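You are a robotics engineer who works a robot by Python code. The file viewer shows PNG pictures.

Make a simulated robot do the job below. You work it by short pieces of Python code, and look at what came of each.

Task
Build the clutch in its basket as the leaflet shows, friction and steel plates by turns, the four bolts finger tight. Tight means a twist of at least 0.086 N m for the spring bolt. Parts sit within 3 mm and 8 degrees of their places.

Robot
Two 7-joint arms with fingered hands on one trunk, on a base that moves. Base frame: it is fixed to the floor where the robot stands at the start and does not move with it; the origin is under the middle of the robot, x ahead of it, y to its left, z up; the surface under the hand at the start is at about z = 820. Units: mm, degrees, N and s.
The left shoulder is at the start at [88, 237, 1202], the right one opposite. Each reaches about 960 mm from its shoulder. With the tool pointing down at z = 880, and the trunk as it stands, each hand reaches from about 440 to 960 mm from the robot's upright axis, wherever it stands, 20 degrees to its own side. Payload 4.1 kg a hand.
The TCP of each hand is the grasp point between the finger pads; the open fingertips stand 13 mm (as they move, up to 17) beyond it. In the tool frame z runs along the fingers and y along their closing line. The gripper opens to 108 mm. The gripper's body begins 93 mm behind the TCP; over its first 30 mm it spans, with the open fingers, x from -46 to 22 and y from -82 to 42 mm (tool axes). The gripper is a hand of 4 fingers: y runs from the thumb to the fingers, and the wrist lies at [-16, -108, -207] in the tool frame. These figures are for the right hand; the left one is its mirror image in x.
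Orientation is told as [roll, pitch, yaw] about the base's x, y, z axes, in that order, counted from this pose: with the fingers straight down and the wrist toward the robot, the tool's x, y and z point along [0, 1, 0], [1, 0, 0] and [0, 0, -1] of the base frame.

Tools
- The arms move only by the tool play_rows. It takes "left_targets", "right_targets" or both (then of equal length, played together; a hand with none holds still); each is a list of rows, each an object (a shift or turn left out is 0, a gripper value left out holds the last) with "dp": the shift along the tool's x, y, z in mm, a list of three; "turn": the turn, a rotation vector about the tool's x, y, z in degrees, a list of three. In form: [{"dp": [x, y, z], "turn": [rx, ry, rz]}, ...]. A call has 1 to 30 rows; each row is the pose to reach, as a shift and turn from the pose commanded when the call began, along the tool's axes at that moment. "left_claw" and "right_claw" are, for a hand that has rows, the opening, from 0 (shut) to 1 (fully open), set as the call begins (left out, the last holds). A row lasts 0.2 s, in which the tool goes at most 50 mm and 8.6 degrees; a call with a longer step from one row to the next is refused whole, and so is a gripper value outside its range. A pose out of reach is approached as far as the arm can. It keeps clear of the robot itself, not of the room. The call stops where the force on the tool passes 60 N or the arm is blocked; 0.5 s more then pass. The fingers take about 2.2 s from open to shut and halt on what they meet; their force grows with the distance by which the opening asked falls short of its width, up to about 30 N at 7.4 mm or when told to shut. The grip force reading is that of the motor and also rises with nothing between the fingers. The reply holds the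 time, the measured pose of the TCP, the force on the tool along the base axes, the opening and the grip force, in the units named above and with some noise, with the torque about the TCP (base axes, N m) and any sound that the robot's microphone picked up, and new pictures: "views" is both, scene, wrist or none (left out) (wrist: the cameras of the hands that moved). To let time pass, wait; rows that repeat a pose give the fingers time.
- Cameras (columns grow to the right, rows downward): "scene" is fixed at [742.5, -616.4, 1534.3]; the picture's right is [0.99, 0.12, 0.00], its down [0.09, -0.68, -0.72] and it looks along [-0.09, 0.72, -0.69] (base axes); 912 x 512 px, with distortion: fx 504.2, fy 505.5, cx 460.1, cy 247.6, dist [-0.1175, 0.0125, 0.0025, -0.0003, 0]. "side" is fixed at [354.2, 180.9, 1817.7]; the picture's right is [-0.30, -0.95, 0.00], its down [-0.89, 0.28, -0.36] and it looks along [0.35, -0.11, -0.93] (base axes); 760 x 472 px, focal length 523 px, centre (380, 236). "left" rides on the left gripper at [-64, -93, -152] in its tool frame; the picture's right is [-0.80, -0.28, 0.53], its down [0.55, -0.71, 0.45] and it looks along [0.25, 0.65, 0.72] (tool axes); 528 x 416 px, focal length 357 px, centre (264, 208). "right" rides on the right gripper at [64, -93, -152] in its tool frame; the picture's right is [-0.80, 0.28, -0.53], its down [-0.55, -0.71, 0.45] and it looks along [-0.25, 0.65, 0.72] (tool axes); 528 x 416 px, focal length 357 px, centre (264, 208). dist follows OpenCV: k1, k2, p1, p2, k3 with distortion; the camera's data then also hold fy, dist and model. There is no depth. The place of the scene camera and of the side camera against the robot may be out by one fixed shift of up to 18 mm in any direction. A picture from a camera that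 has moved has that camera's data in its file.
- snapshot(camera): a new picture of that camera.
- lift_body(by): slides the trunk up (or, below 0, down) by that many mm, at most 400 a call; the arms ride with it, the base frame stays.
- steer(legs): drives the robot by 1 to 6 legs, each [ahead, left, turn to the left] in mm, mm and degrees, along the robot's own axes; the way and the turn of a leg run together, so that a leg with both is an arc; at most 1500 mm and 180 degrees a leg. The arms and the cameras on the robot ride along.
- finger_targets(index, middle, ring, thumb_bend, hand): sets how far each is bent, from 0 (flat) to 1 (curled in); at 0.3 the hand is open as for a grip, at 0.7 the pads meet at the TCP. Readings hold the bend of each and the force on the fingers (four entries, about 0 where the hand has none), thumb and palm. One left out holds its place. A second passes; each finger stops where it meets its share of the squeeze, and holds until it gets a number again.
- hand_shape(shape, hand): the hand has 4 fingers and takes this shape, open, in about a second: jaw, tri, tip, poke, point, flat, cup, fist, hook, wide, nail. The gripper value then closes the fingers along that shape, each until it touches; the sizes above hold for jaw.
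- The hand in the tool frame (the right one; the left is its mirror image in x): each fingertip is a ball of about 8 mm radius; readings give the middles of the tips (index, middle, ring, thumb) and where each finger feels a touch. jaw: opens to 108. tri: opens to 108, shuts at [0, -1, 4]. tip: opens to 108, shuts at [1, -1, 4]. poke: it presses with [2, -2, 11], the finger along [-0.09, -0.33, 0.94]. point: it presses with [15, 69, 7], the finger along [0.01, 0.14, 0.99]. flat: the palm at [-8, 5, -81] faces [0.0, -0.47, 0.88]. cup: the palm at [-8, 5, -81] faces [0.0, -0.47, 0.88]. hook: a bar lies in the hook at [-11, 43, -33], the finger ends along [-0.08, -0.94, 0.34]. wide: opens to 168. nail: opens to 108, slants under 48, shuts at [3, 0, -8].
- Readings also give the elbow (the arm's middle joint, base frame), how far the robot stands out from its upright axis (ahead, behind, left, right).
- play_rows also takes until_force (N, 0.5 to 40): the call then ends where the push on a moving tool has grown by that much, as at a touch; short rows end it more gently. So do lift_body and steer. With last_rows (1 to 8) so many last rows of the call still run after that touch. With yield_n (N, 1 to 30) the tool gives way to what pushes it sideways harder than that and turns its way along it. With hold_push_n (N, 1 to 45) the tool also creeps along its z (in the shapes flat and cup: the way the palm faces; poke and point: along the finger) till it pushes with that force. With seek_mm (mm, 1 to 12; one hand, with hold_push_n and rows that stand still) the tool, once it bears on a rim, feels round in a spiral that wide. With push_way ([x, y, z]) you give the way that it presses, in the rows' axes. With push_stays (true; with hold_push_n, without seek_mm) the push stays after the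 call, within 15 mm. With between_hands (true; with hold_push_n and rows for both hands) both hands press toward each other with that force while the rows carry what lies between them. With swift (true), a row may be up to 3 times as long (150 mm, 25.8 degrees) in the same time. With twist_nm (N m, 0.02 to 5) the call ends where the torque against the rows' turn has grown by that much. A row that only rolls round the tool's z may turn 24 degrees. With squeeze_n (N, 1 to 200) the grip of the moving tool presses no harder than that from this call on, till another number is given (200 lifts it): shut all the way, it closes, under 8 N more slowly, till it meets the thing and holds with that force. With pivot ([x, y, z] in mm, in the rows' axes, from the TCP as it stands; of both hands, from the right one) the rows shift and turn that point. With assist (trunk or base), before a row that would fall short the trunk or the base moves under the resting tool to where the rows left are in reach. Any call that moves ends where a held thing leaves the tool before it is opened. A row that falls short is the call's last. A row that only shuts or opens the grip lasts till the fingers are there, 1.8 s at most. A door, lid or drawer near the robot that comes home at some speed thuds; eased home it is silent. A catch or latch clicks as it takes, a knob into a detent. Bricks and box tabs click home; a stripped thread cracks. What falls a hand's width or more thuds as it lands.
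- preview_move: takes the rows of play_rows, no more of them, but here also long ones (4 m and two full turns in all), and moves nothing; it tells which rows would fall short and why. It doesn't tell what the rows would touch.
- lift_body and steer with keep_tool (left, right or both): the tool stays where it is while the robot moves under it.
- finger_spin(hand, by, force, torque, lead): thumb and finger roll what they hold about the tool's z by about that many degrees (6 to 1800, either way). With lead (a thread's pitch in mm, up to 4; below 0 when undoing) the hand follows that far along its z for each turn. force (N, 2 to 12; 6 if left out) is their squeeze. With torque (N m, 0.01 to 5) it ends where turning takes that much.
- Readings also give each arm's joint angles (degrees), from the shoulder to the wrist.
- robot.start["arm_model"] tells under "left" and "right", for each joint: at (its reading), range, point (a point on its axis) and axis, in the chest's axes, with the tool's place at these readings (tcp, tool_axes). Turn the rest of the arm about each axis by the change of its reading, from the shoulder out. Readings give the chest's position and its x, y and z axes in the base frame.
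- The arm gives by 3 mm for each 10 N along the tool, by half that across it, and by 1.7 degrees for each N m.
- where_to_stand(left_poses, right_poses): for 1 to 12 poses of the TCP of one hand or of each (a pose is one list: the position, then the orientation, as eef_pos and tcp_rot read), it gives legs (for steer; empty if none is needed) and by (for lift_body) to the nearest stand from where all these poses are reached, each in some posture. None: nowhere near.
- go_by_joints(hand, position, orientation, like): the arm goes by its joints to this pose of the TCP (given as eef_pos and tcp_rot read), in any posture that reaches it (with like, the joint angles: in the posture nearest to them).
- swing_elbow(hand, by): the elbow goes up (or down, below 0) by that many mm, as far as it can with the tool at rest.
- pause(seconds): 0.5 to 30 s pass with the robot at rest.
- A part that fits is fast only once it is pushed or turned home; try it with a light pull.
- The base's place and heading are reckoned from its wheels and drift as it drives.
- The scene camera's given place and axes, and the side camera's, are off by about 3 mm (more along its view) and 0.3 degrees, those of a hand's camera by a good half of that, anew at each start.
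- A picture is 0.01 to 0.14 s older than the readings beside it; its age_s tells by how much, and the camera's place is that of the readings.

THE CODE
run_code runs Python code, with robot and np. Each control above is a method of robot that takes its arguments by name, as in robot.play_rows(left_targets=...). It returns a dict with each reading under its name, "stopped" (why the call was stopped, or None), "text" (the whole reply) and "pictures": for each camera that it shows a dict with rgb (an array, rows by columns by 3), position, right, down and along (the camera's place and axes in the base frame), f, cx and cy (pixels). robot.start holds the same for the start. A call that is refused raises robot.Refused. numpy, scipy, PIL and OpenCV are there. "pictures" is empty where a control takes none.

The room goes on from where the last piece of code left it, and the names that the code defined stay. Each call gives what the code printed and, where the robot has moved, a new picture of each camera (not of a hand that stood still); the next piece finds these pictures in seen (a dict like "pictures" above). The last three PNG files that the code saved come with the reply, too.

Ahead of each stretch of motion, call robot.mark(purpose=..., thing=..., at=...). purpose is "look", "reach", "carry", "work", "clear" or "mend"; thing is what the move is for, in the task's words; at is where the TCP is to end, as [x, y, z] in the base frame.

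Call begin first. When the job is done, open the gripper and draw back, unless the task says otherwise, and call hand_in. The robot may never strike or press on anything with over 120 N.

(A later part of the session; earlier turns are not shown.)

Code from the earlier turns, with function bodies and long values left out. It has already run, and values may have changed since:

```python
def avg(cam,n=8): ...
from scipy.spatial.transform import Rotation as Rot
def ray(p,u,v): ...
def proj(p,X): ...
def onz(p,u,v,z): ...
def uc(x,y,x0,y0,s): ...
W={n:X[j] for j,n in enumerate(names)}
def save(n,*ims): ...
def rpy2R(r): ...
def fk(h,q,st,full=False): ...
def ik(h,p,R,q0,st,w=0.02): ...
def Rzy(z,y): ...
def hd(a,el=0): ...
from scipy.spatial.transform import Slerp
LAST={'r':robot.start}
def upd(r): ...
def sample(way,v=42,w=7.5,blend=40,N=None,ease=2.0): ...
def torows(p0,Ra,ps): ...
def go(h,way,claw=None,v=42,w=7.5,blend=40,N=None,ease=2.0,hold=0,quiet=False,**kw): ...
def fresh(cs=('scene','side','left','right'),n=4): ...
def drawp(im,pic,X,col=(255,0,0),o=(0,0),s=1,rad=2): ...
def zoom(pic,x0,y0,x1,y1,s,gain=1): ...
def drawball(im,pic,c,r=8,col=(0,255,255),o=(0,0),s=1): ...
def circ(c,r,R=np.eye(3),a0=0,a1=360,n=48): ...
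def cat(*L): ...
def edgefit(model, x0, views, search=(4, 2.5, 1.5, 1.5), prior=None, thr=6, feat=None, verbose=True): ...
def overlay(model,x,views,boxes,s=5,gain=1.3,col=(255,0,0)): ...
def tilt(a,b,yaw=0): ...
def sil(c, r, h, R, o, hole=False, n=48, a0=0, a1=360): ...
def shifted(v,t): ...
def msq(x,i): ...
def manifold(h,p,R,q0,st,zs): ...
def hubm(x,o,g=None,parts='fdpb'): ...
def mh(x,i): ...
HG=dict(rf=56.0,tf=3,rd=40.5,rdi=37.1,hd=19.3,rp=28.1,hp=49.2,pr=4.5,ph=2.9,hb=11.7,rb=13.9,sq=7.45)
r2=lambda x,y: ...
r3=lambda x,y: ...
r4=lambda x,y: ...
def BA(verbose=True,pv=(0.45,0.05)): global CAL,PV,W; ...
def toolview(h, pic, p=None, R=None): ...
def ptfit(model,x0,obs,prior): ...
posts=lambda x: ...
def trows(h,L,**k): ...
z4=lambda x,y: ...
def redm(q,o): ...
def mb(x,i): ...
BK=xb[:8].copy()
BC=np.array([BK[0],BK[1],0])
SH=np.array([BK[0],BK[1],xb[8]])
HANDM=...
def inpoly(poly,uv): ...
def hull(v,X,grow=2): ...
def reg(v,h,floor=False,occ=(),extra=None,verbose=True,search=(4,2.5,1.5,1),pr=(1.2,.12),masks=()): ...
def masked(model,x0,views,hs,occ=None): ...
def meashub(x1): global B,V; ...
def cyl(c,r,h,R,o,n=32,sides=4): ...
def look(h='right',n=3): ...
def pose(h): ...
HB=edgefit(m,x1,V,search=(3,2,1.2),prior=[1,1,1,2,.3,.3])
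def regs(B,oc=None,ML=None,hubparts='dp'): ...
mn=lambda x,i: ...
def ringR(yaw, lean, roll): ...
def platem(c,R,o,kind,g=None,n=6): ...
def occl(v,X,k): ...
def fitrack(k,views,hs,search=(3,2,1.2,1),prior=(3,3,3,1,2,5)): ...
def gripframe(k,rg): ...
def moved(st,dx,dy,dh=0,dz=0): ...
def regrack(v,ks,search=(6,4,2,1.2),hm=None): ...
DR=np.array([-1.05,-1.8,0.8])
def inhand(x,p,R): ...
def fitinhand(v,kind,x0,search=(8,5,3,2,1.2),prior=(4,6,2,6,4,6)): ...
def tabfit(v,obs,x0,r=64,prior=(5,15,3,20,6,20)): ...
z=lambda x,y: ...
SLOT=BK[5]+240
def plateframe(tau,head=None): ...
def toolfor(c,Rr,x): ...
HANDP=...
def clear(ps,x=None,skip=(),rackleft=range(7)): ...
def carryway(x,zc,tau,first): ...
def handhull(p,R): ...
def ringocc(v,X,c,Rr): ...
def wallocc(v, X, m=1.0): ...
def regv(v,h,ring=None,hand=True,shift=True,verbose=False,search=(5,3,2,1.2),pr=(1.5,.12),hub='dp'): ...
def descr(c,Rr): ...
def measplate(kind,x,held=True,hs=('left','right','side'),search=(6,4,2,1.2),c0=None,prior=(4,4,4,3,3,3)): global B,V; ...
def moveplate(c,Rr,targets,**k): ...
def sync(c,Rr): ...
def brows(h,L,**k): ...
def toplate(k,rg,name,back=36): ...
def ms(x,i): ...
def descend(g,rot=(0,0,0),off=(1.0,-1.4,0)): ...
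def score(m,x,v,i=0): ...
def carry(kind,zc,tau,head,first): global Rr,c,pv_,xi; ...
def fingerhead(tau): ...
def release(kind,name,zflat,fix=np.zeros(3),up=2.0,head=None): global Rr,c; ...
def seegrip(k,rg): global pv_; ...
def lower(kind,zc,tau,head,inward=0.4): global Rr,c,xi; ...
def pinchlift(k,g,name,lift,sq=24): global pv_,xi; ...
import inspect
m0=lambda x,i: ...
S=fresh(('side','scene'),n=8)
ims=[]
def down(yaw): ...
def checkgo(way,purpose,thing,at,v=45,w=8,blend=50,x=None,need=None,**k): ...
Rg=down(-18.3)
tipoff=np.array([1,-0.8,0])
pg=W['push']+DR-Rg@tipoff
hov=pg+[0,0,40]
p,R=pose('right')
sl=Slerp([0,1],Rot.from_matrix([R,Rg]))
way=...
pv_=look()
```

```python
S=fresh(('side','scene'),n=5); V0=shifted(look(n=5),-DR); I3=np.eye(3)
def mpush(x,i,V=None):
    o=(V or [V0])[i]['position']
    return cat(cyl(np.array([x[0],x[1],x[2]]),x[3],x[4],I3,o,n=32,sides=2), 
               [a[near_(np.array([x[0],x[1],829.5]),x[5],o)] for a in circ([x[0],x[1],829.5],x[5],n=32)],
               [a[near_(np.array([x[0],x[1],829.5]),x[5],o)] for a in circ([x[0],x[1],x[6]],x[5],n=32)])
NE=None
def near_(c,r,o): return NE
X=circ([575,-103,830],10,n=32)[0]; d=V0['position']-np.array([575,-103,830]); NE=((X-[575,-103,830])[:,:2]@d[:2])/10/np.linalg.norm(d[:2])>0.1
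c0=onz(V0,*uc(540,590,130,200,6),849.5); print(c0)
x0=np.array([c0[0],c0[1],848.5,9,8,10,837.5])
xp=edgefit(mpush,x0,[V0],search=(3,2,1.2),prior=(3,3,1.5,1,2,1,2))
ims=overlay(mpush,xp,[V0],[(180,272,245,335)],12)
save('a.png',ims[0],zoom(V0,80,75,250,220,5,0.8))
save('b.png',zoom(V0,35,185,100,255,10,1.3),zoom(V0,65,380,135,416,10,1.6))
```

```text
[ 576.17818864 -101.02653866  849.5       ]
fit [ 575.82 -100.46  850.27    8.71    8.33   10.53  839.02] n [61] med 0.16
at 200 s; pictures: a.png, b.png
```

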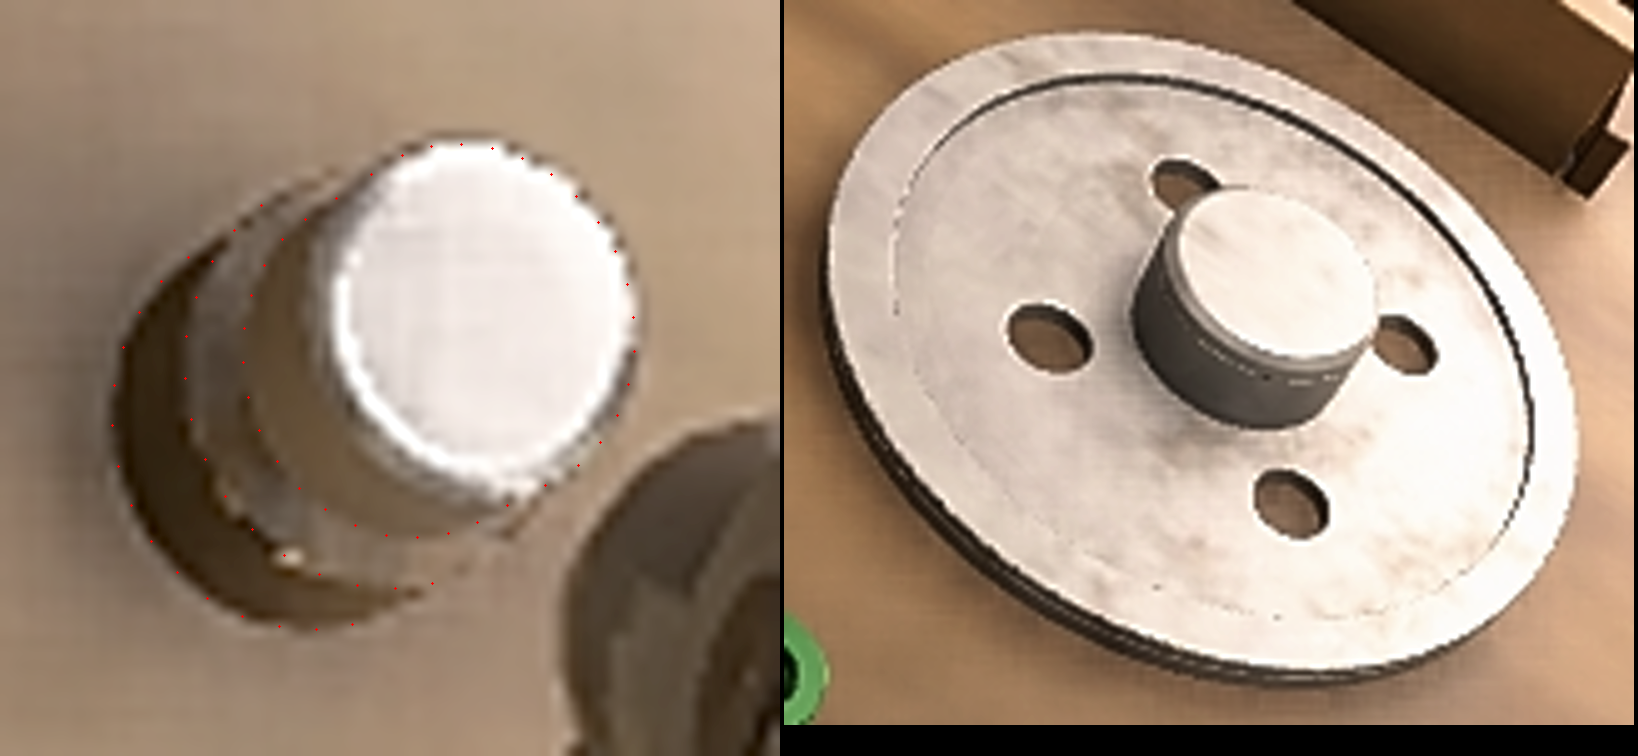

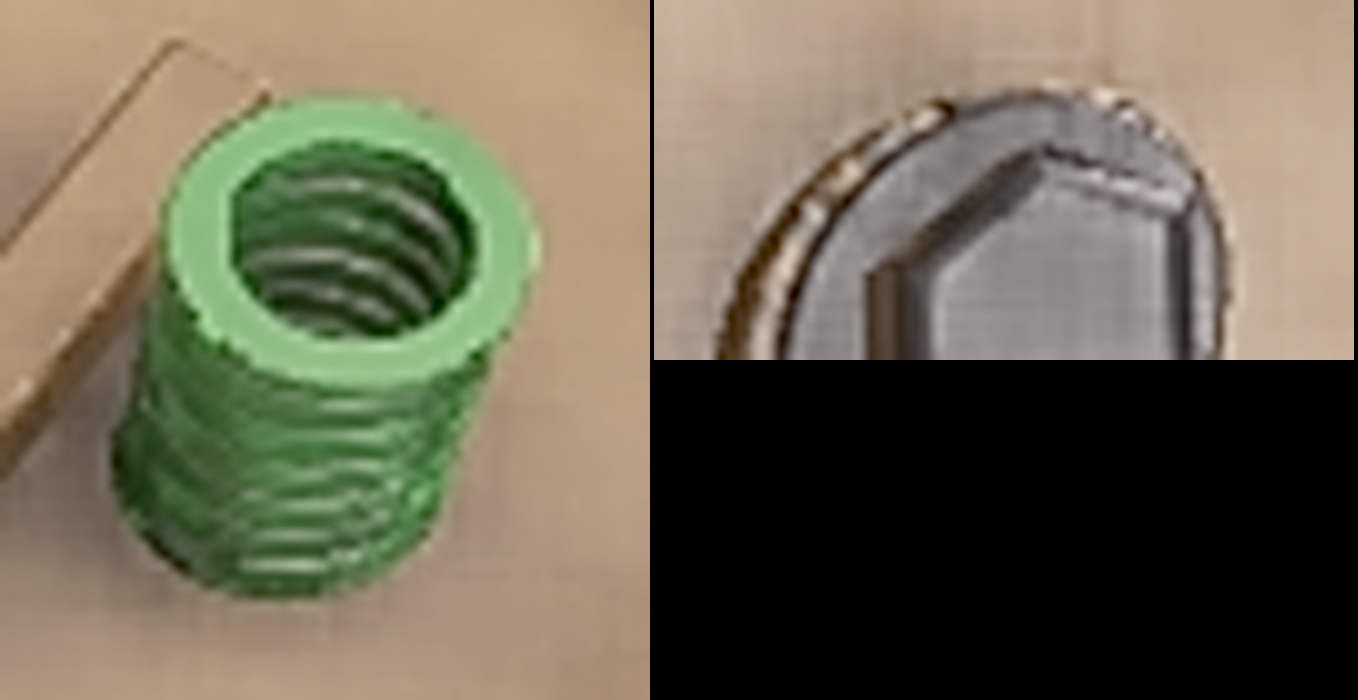

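```python
PG=dict(ro=56.5,t=5,ri=47.5,tf=3.5,rh=5.5,rp=28.1,rk=15,hk=18.5)
def ppm(c,R,o,g=None,parts='oihk'):
    g=g or PG; up=R[:,2]; L=[]; c=np.array(c,float)
    if 'o' in parts: L.append(circ(c+up*g['t'],g['ro'],R,n=60))
    if 'b' in parts: L.append(sil(c+up*g['t'],g['ro'],g['t'],R,o,n=60))
    if 'i' in parts: L.append(circ(c+up*g['t'],g['ri'],R,n=40))
    if 'h' in parts:
        for k in range(4): L.append(circ(c+R@hd(45+90*k)*g['rp']+up*g['tf'],g['rh'],R,n=14))
    if 'k' in parts: L.append(cyl(c+up*g['hk'],g['rk'],g['hk']-g['tf'],R,o,n=32,sides=2))
    return cat(*L)
hp=[onz(V0,*uc(x-784,y,80,75,5),833) for x,y in ((1050,338),(1290,503),(1405,345),(1182,185))]; print(np.round(hp,1)); cc=np.mean(hp,0); print(cc,[np.degrees(np.arctan2(*(h-cc)[1::-1])) for h in hp],[np.linalg.norm(h-cc) for h in hp])
keys=['ro','t','ri','tf','rh','rp','rk','hk']
Vs=[V0,S['scene'],S['side']]
def mpp(x,i):
    g=dict(zip(keys,x[3:11])); c=np.array([x[0],x[1],829.5])+(x[11:14] if i==0 else 0)
    return ppm(c,tilt(0,0,x[2]),Vs[i]['position'],g,'obihk' if i==0 else 'bhk')
yaw0=np.mean([np.degrees(np.arctan2(*(h-cc)[1::-1]))%90 for h in hp])-45
x0=np.r_[cc[0],cc[1]-2,yaw0,[PG[k] for k in keys],0,2,0]
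def knobocc(i,X,u):
    g=PG; c=np.array([cc[0],cc[1]-(0 if i==0 else 2),829.5]); hl=hull(Vs[i],np.vstack([circ(c+[0,0,g['hk']],g['rk'])[0],circ(c+[0,0,g['tf']],g['rk'])[0]]),1)
    return inpoly(hl,u)&(np.linalg.norm((X-c)[:,:2],axis=1)>20)
mm=masked(mpp,x0,Vs,['right','scene','side'],knobocc)
xq=edgefit(mm,x0,Vs,search=(3,2,1.2,1.2),prior=[3,3,3,1,2,2,2,1,.5,2,3,2,2,1.5])
save('a.png',*overlay(mm,xq,Vs[:1],[(80,75,250,220)],6,0.8),*overlay(mm,xq,Vs[1:2],[(430,280,505,345)],8))
print(dict(zip(keys,xq[3:11].round(2))))
```

```text
[[677.6 -32.  833. ]
 [664.8 -69.1 833. ]
 [702.3 -82.4 833. ]
 [715.3 -43.7 833. ]]
[689.99485741 -56.78664888 833.        ] [np.float64(116.61254462459414), np.float64(-153.9293805885442), np.float64(-64.31006095857184), np.float64(27.398206713552874)] [np.float64(27.762944325478646), np.float64(28.05692105577481), np.float64(28.423008587743485), np.float64(28.51600881431449)]
fit [689.69 -59.71 -18.87  55.63   6.19  47.89   3.67   5.63  27.92  15.71  19.09  -0.19   2.81   0.24] n [237, 138, 148] med 0.17
{'ro': np.float64(55.63), 't': np.float64(6.19), 'ri': np.float64(47.89), 'tf': np.float64(3.67), 'rh': np.float64(5.63), 'rp': np.float64(27.92), 'rk': np.float64(15.71), 'hk': np.float64(19.09)}
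at 200 s; pictures: a.png
```

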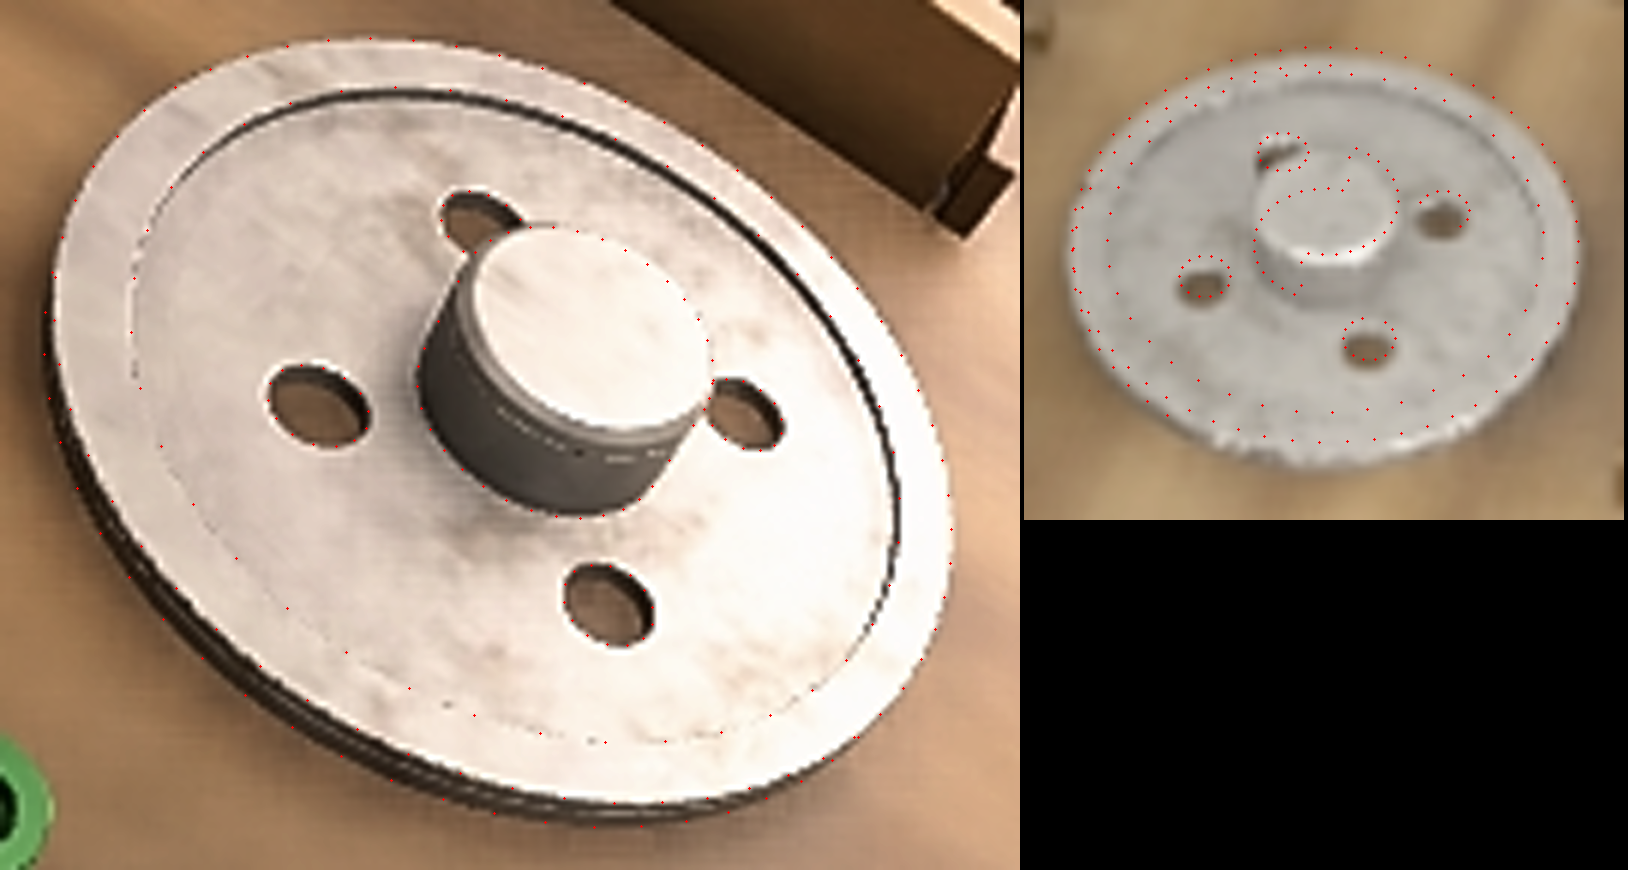

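```python
PG=dict(ro=56.0,t=6.1,ri=48.1,tf=3.6,rh=5.65,rp=28.1,rk=15.8,hk=19.2); PP=np.array([689.7,-59.7,829.5,-18.9])
def approach(target,zs=(.16,.4,.63,.82,.94,1),lat=.6,rot=None,**k):
    # target: TCP place (reading frame); sideways part is done in the first rows
    p,R=pose('right'); d=np.array(target)-p; rv=np.zeros(3) if rot is None else np.degrees(Rot.from_matrix(R.T@rot).as_rotvec())
    L=[[*(R.T@np.array([d[0]*min(1,(i+1)*lat),d[1]*min(1,(i+1)*lat),d[2]*z_])),*(rv*min(1,(i+1)*.4))] for i,z_ in enumerate(zs)]
    return trows('right',L,**k)
p,R=pose('right'); tgt=np.array([xp[0],xp[1],850.8])+DR-R@[0.4,-0.6,0]; print(tgt,p)
r=approach(tgt,rot=down(-18.3))
pv_=look(); V1=shifted(pv_,-DR); p,R=pose('right')
def mpush2(x,i): return cyl(np.array([x[0],x[1],850.3]),8.8,8.3,I3,V1['position'],n=32,sides=2)
HM=np.array([[528,100],[370,105],[290,190],[262,228],[252,250],[262,263],[285,255],[283,290],[272,305],[245,304],[226,315],[226,335],[236,352],[340,380],[528,416]])
def handmask(): pass
x1=edgefit(mpush2,xp[:2],[V1],search=(3,2,1.2),prior=(2,2))
print('pusher top in tool',R.T@(np.r_[x1,850.3]+DR-p))
ims=overlay(mpush2,x1,[V1],[(200,220,320,360)],8)
for t in np.array(r['right_fingertips'])[[0,3]]: drawball(ims[0],pv_,p+R@t,7,o=(200,220),s=8)
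save('a.png',*ims)
```

```text
[ 575.21542177 -102.82345599  851.59738157] [ 575.56663583 -106.90926736  888.09154541]
t 201.8 stop None | right [576.4, -102.6, 852.1] [0.1, 0.1, -18.2] F [0.0, 0.7, -0.8] M [-0.07, 0.01, -0.01] w 32.4 gf 0.0 [0.1, 0.0, 0.1, 0.0, 0.0, 0.0]
    ["right joints allow a turn about the tool's z of: [290.0, -140.0]"]
fit [ 575.72 -101.17] n [34] med 0.16
pusher top in tool [-0.67424557 -1.19362652  0.63809133]
at 202 s; pictures: scene, right, side, a.png
```

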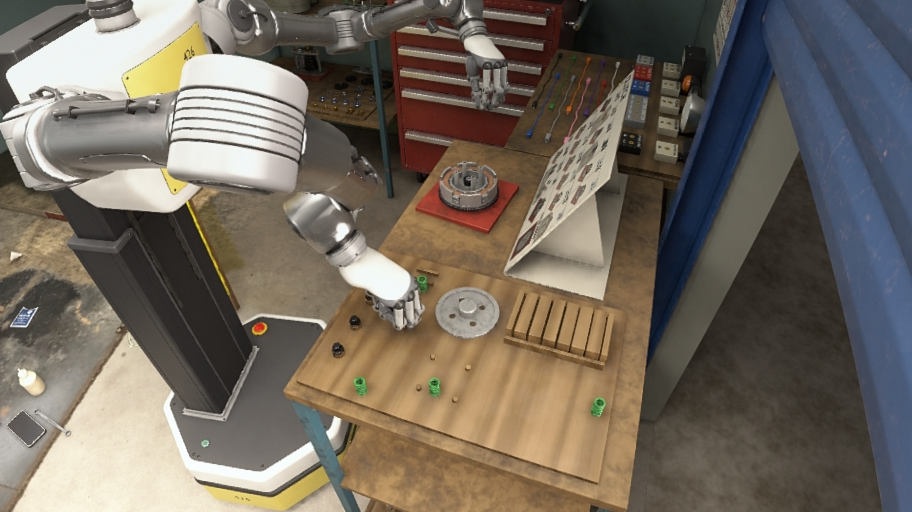

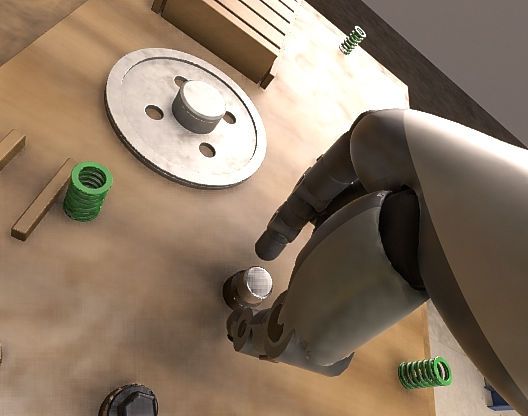

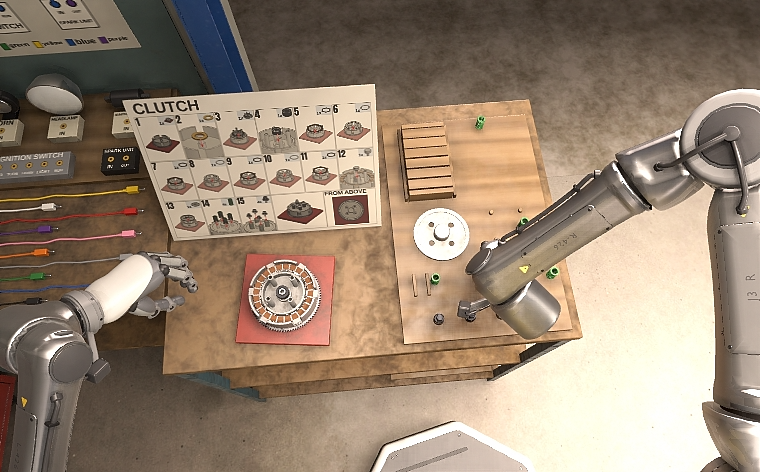

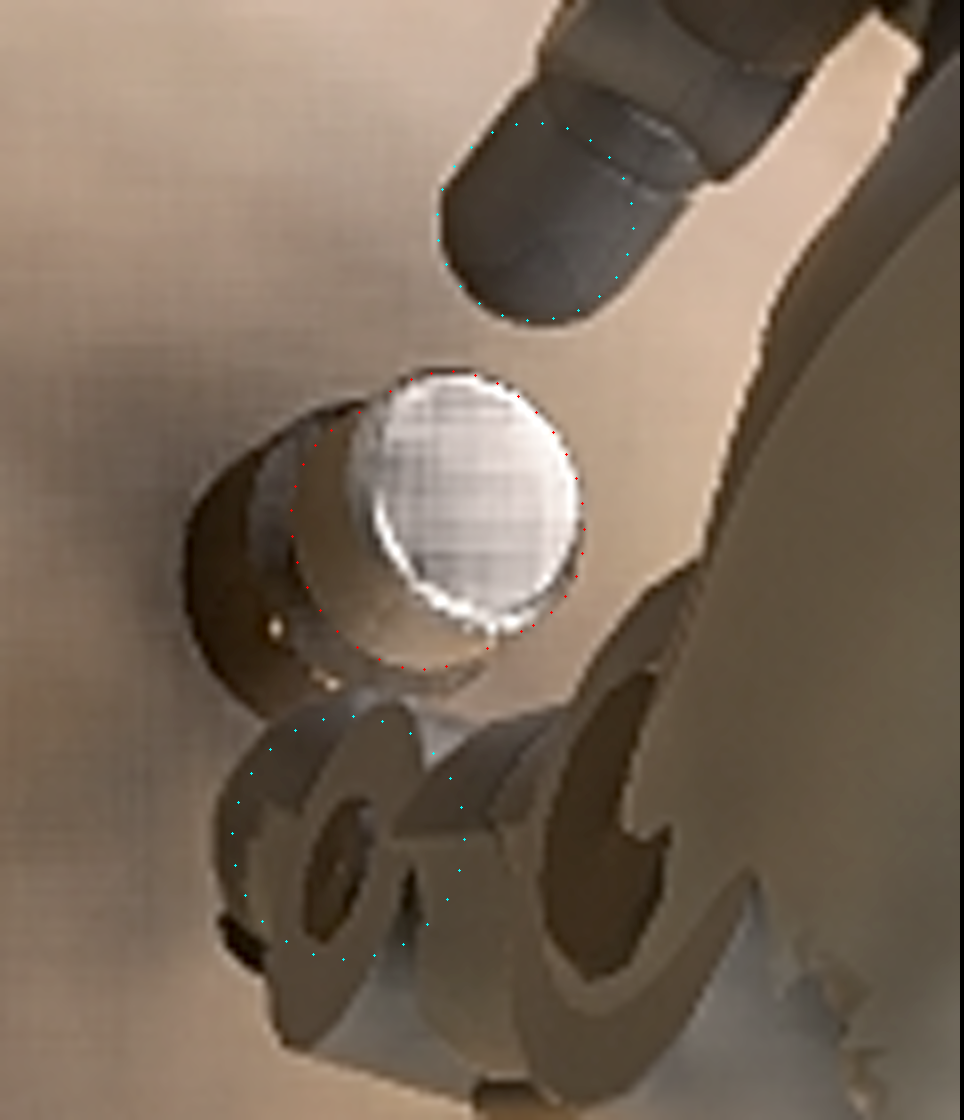

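```python
d=[-1.0,-0.6,0.8]
r=trows('right',[d,d,d],claw=0.07,squeeze_n=8); print(r['right_fingertips'])
robot.mark(purpose='carry',thing='pusher',at=[654.6,268.0,890])
if 10<r['right_grip_width']<21:
    r=brows('right',[[0,0,z_] for z_ in (3,9,18,30,42)]); print(r['right_fingertips'])
pv_=look(); save('a.png',zoom(pv_,200,220,320,360,8,1.4))
```

```text
t 202.9 stop None | right [575.6, -101.8, 852.3] [0.1, 0.1, -18.2] F [0.2, -0.7, -0.4] M [0.04, -0.01, 0.0] w 17.1 gf 8.3 [6.0, 0.1, 0.0, 0.0, 5.9, 0.0]
    ["right joints allow a turn about the tool's z of: [290.0, -140.0]"]
[[0.7, 14.6, 4.3], [-10.4, -3.8, -54.6], [-26.9, -7.1, -64.0], [-0.1, -14.7, 3.1]]
t 204.3 stop None | right [573.6, -102.7, 893.4] [0.2, 0.0, -18.2] F [1.3, 0.0, 0.0] M [0.06, -0.01, 0.03] w 16.0 gf 7.6 [6.6, 0.1, 0.0, 0.0, 6.6, 0.0]
    ["right joints allow a turn about the tool's z of: [290.0, -140.0]"]
[[0.7, 14.6, 4.3], [-9.0, -1.8, -63.0], [-27.3, -4.3, -70.9], [-0.1, -14.7, 3.1]]
at 204 s; pictures: scene, right, side, a.png
```

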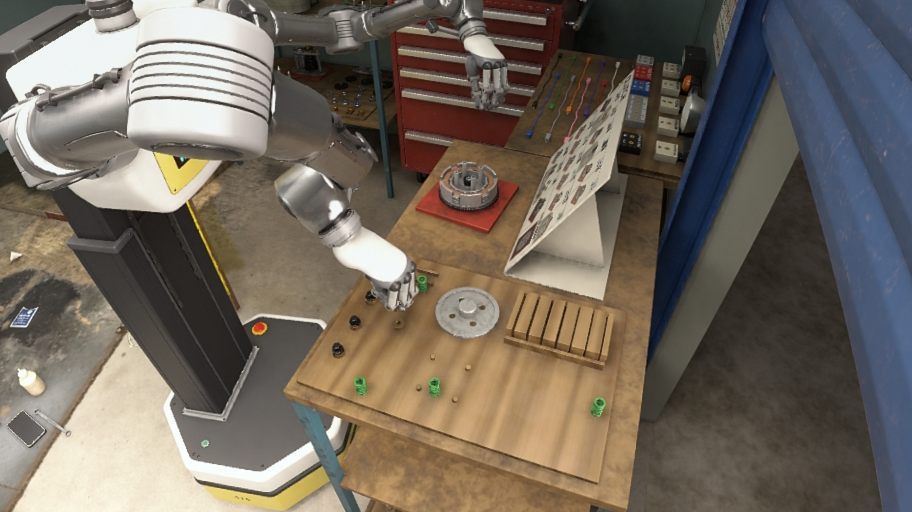

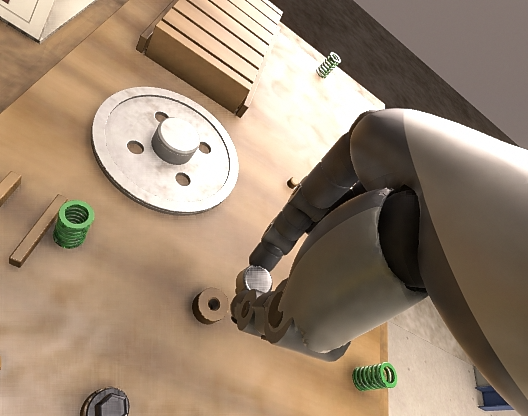

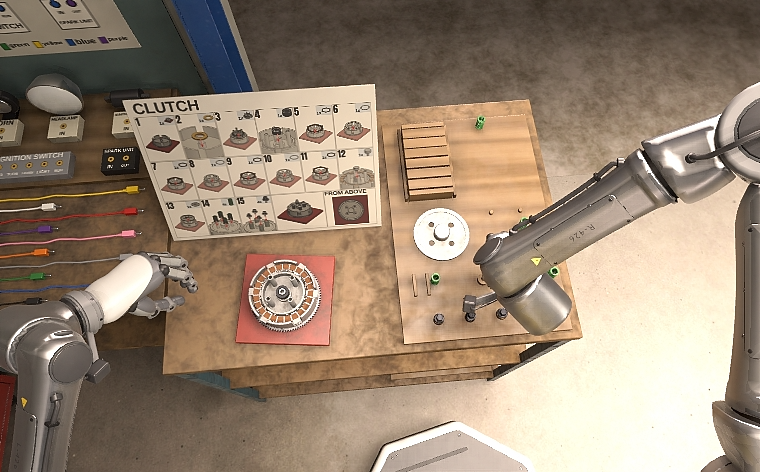

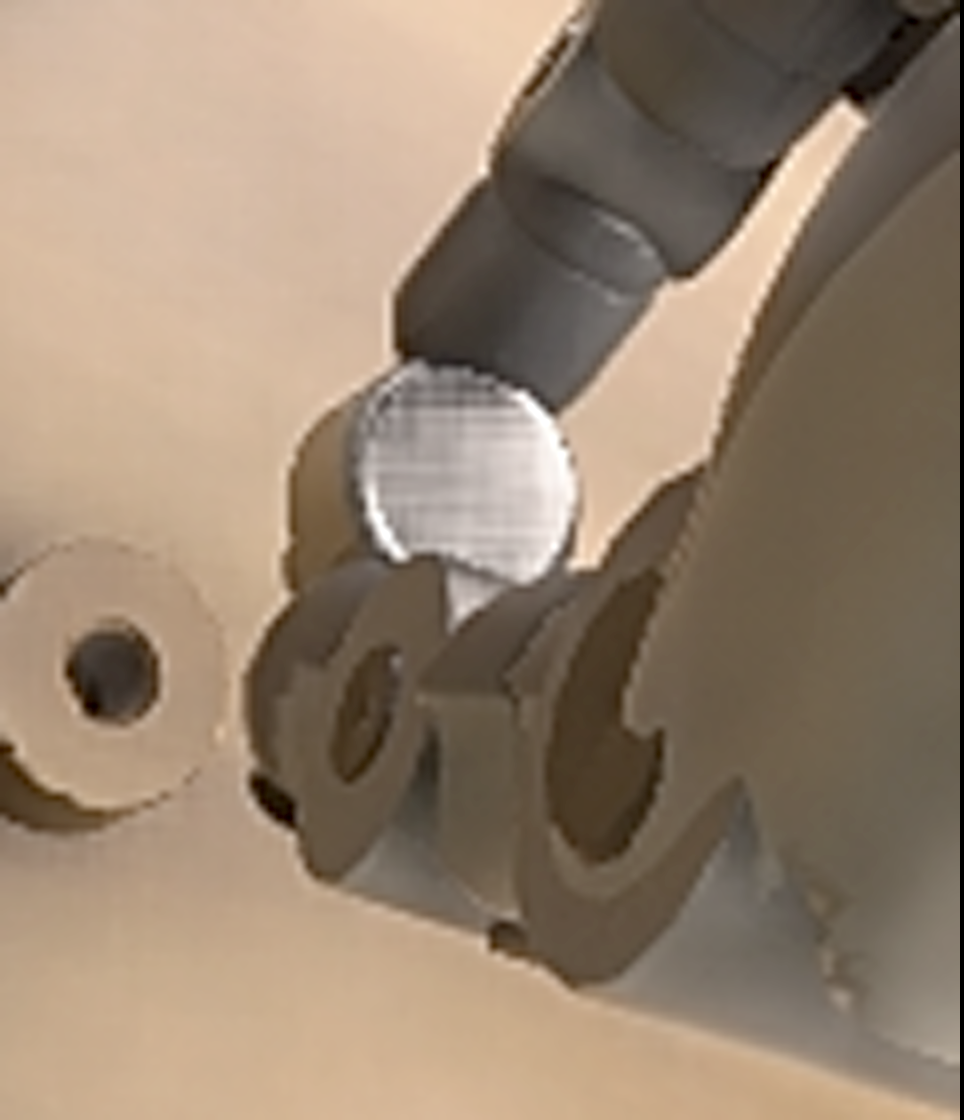

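```python
Rg=down(-18.3); BT=np.array([BC[0],BC[1],0.])
hov=BT+DR*[1,1,0]+[0,1.5,911]-Rg@[0.4,0,0]; p,R=pose('right')
way=[(p+[8,40,52],Rg),(hov+[0,-5,40],Rg),(hov,Rg)]
r=checkgo(way,None,'pusher',hov,v=45,blend=[50,28],hold=1)
B=fresh(('left','right'),n=4); V=[regv(B[h],h) for h in ('left','right')]; print([v['regx'].round(1) for v in V])
ims=[]
for v in V:
    u=proj(v,np.array([BT+[0,0,897]]))[0].round().astype(int); b=(u[0]-45,u[1]-45,u[0]+45,u[1]+45); im=zoom(v,*b,9,1.3); drawp(im,v,v['regpts'],(0,255,255),b[:2],9,1); drawp(im,v,circ(BT+[0,0,880.6],3.5,n=12)[0],(255,0,0),b[:2],9,1); ims.append(im); print(b)
save('a.png',*ims)
```

```text
12 {'hand-leaflet': 147, 'hand-rack': 1061, 'hand-table': 37, 'hand-lefthand': 59, 'hand-posts': 14}
every row is in reach
t 207.3 stop None | right [654.7, 269.1, 908.1] [-0.2, 0.1, -18.3] F [-0.7, 0.2, -0.3] M [-0.01, 0.0, -0.01] w 16.0 gf 8.3 [6.2, 0.0, 0.1, 0.0, 6.3, 0.0]
    ["right joints allow a turn about the tool's z of: [40.0, -80.0]"]
[[0.7, 14.6, 4.3], [-9.0, -1.8, -63.0], [-27.3, -4.3, -70.9], [-0.1, -14.7, 3.1]] [109.5, -0.1, -103.4, 65.6, -99.9, 73.3, -69.4] [506.3, -0.4, 1285.3]
[array([ 0.3, -1.4, -0.1, -0.3,  0. , -0.2]), array([-0. ,  0.7, -0.4, -0.7,  0. , -0. ])]
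(np.int64(356), np.int64(156), np.int64(446), np.int64(246))
(np.int64(204), np.int64(238), np.int64(294), np.int64(328))
at 207 s; pictures: scene, right, side, a.png
```

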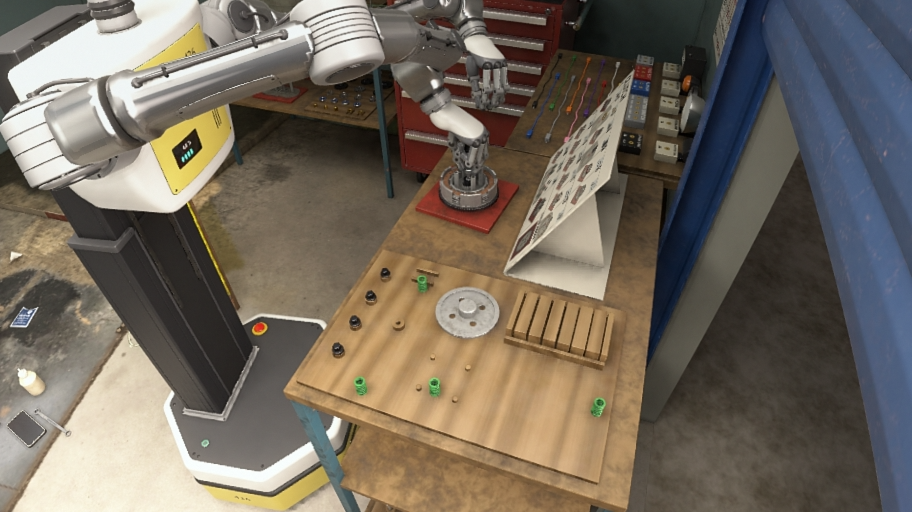

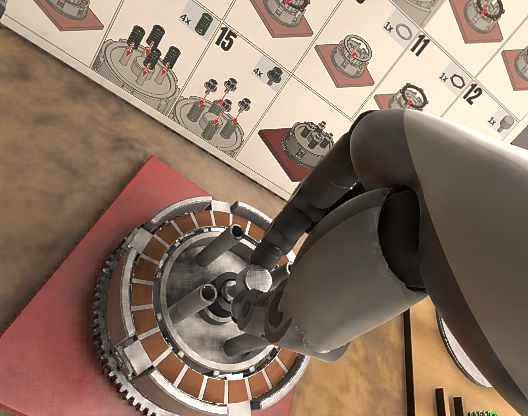

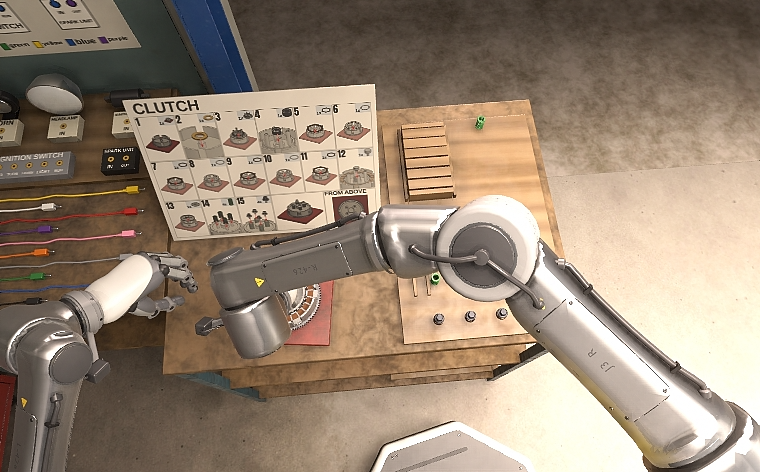

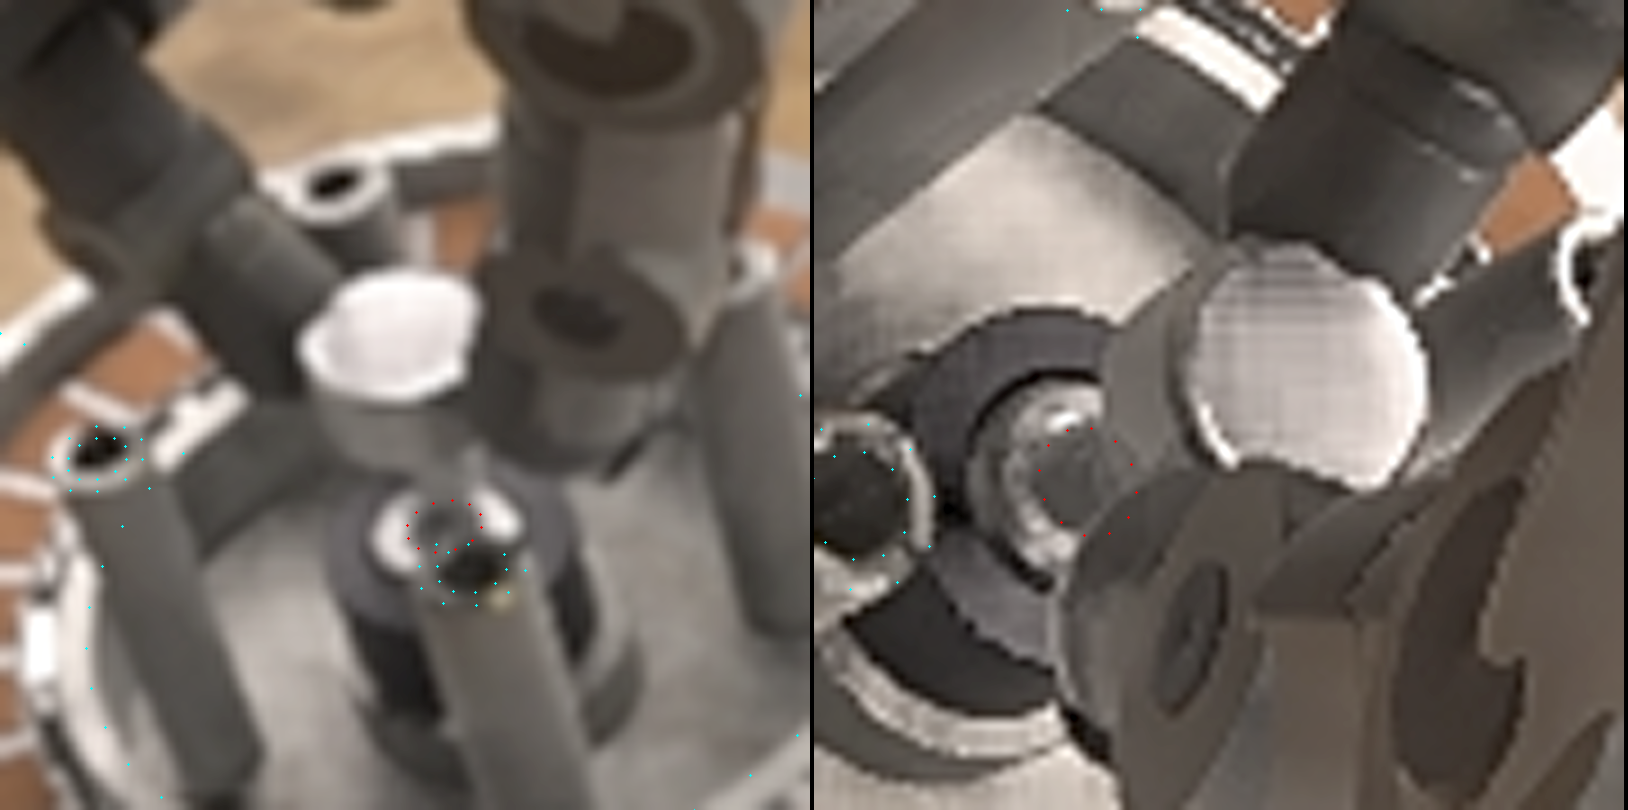

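```python
p,R=pose('right'); ims=[]; BX=[]
for v in V:
    u=proj(v,np.array([BT+[0,0,892]]))[0].round().astype(int); BX.append((u[0]-26,u[1]-28,u[0]+26,u[1]+28))
def mP(x,i):
    Rp=tilt(x[3],x[4]); c=np.array(x[:3]); o=V[i]['position']
    L=[cyl(c,8.9,8.3,Rp,o,n=32,sides=3)]
    if i==0: 
        X,T=cyl(c-Rp[:,2]*8.3,3,12,Rp,o,n=12,sides=6); L.append((X,T))
    return cat(*L)
x0=np.r_[p-DR+R@[0.4,0,0]-[0,.7,0],0,0]; print(x0)
ims=[zoom(v,*b,15,1.5) for v,b in zip(V,BX)]
raw=[i.copy() for i in ims]
for i,(im,v,b) in enumerate(zip(ims,V,BX)):
    drawp(im,v,mP(x0,i)[0],(255,0,0),b[:2],15,2)
    drawp(im,v,cat(circ(BT+[0,0,880.6],3.5,n=16),circ(BT+[0,0,880.6],6.5,n=20),circ(BT+[0,0,878],12,n=30))[0],(0,255,255),b[:2],15,2)
save('a.png',*ims); save('b.png',*raw); save('c.png',zoom(V[1],80,0,360,190,5,1))
print([v['position'] for v in V],BX)
```

```text
[655.46705043 270.05428128 906.62514358   0.           0.        ]
[array([ 556.46588864,  487.32330645, 1117.23905744]), array([ 586.88595338,  362.22624526, 1056.72874762])] [(np.int64(376), np.int64(177), np.int64(428), np.int64(233)), (np.int64(218), np.int64(257), np.int64(270), np.int64(313))]
at 207 s; pictures: a.png, b.png, c.png
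```

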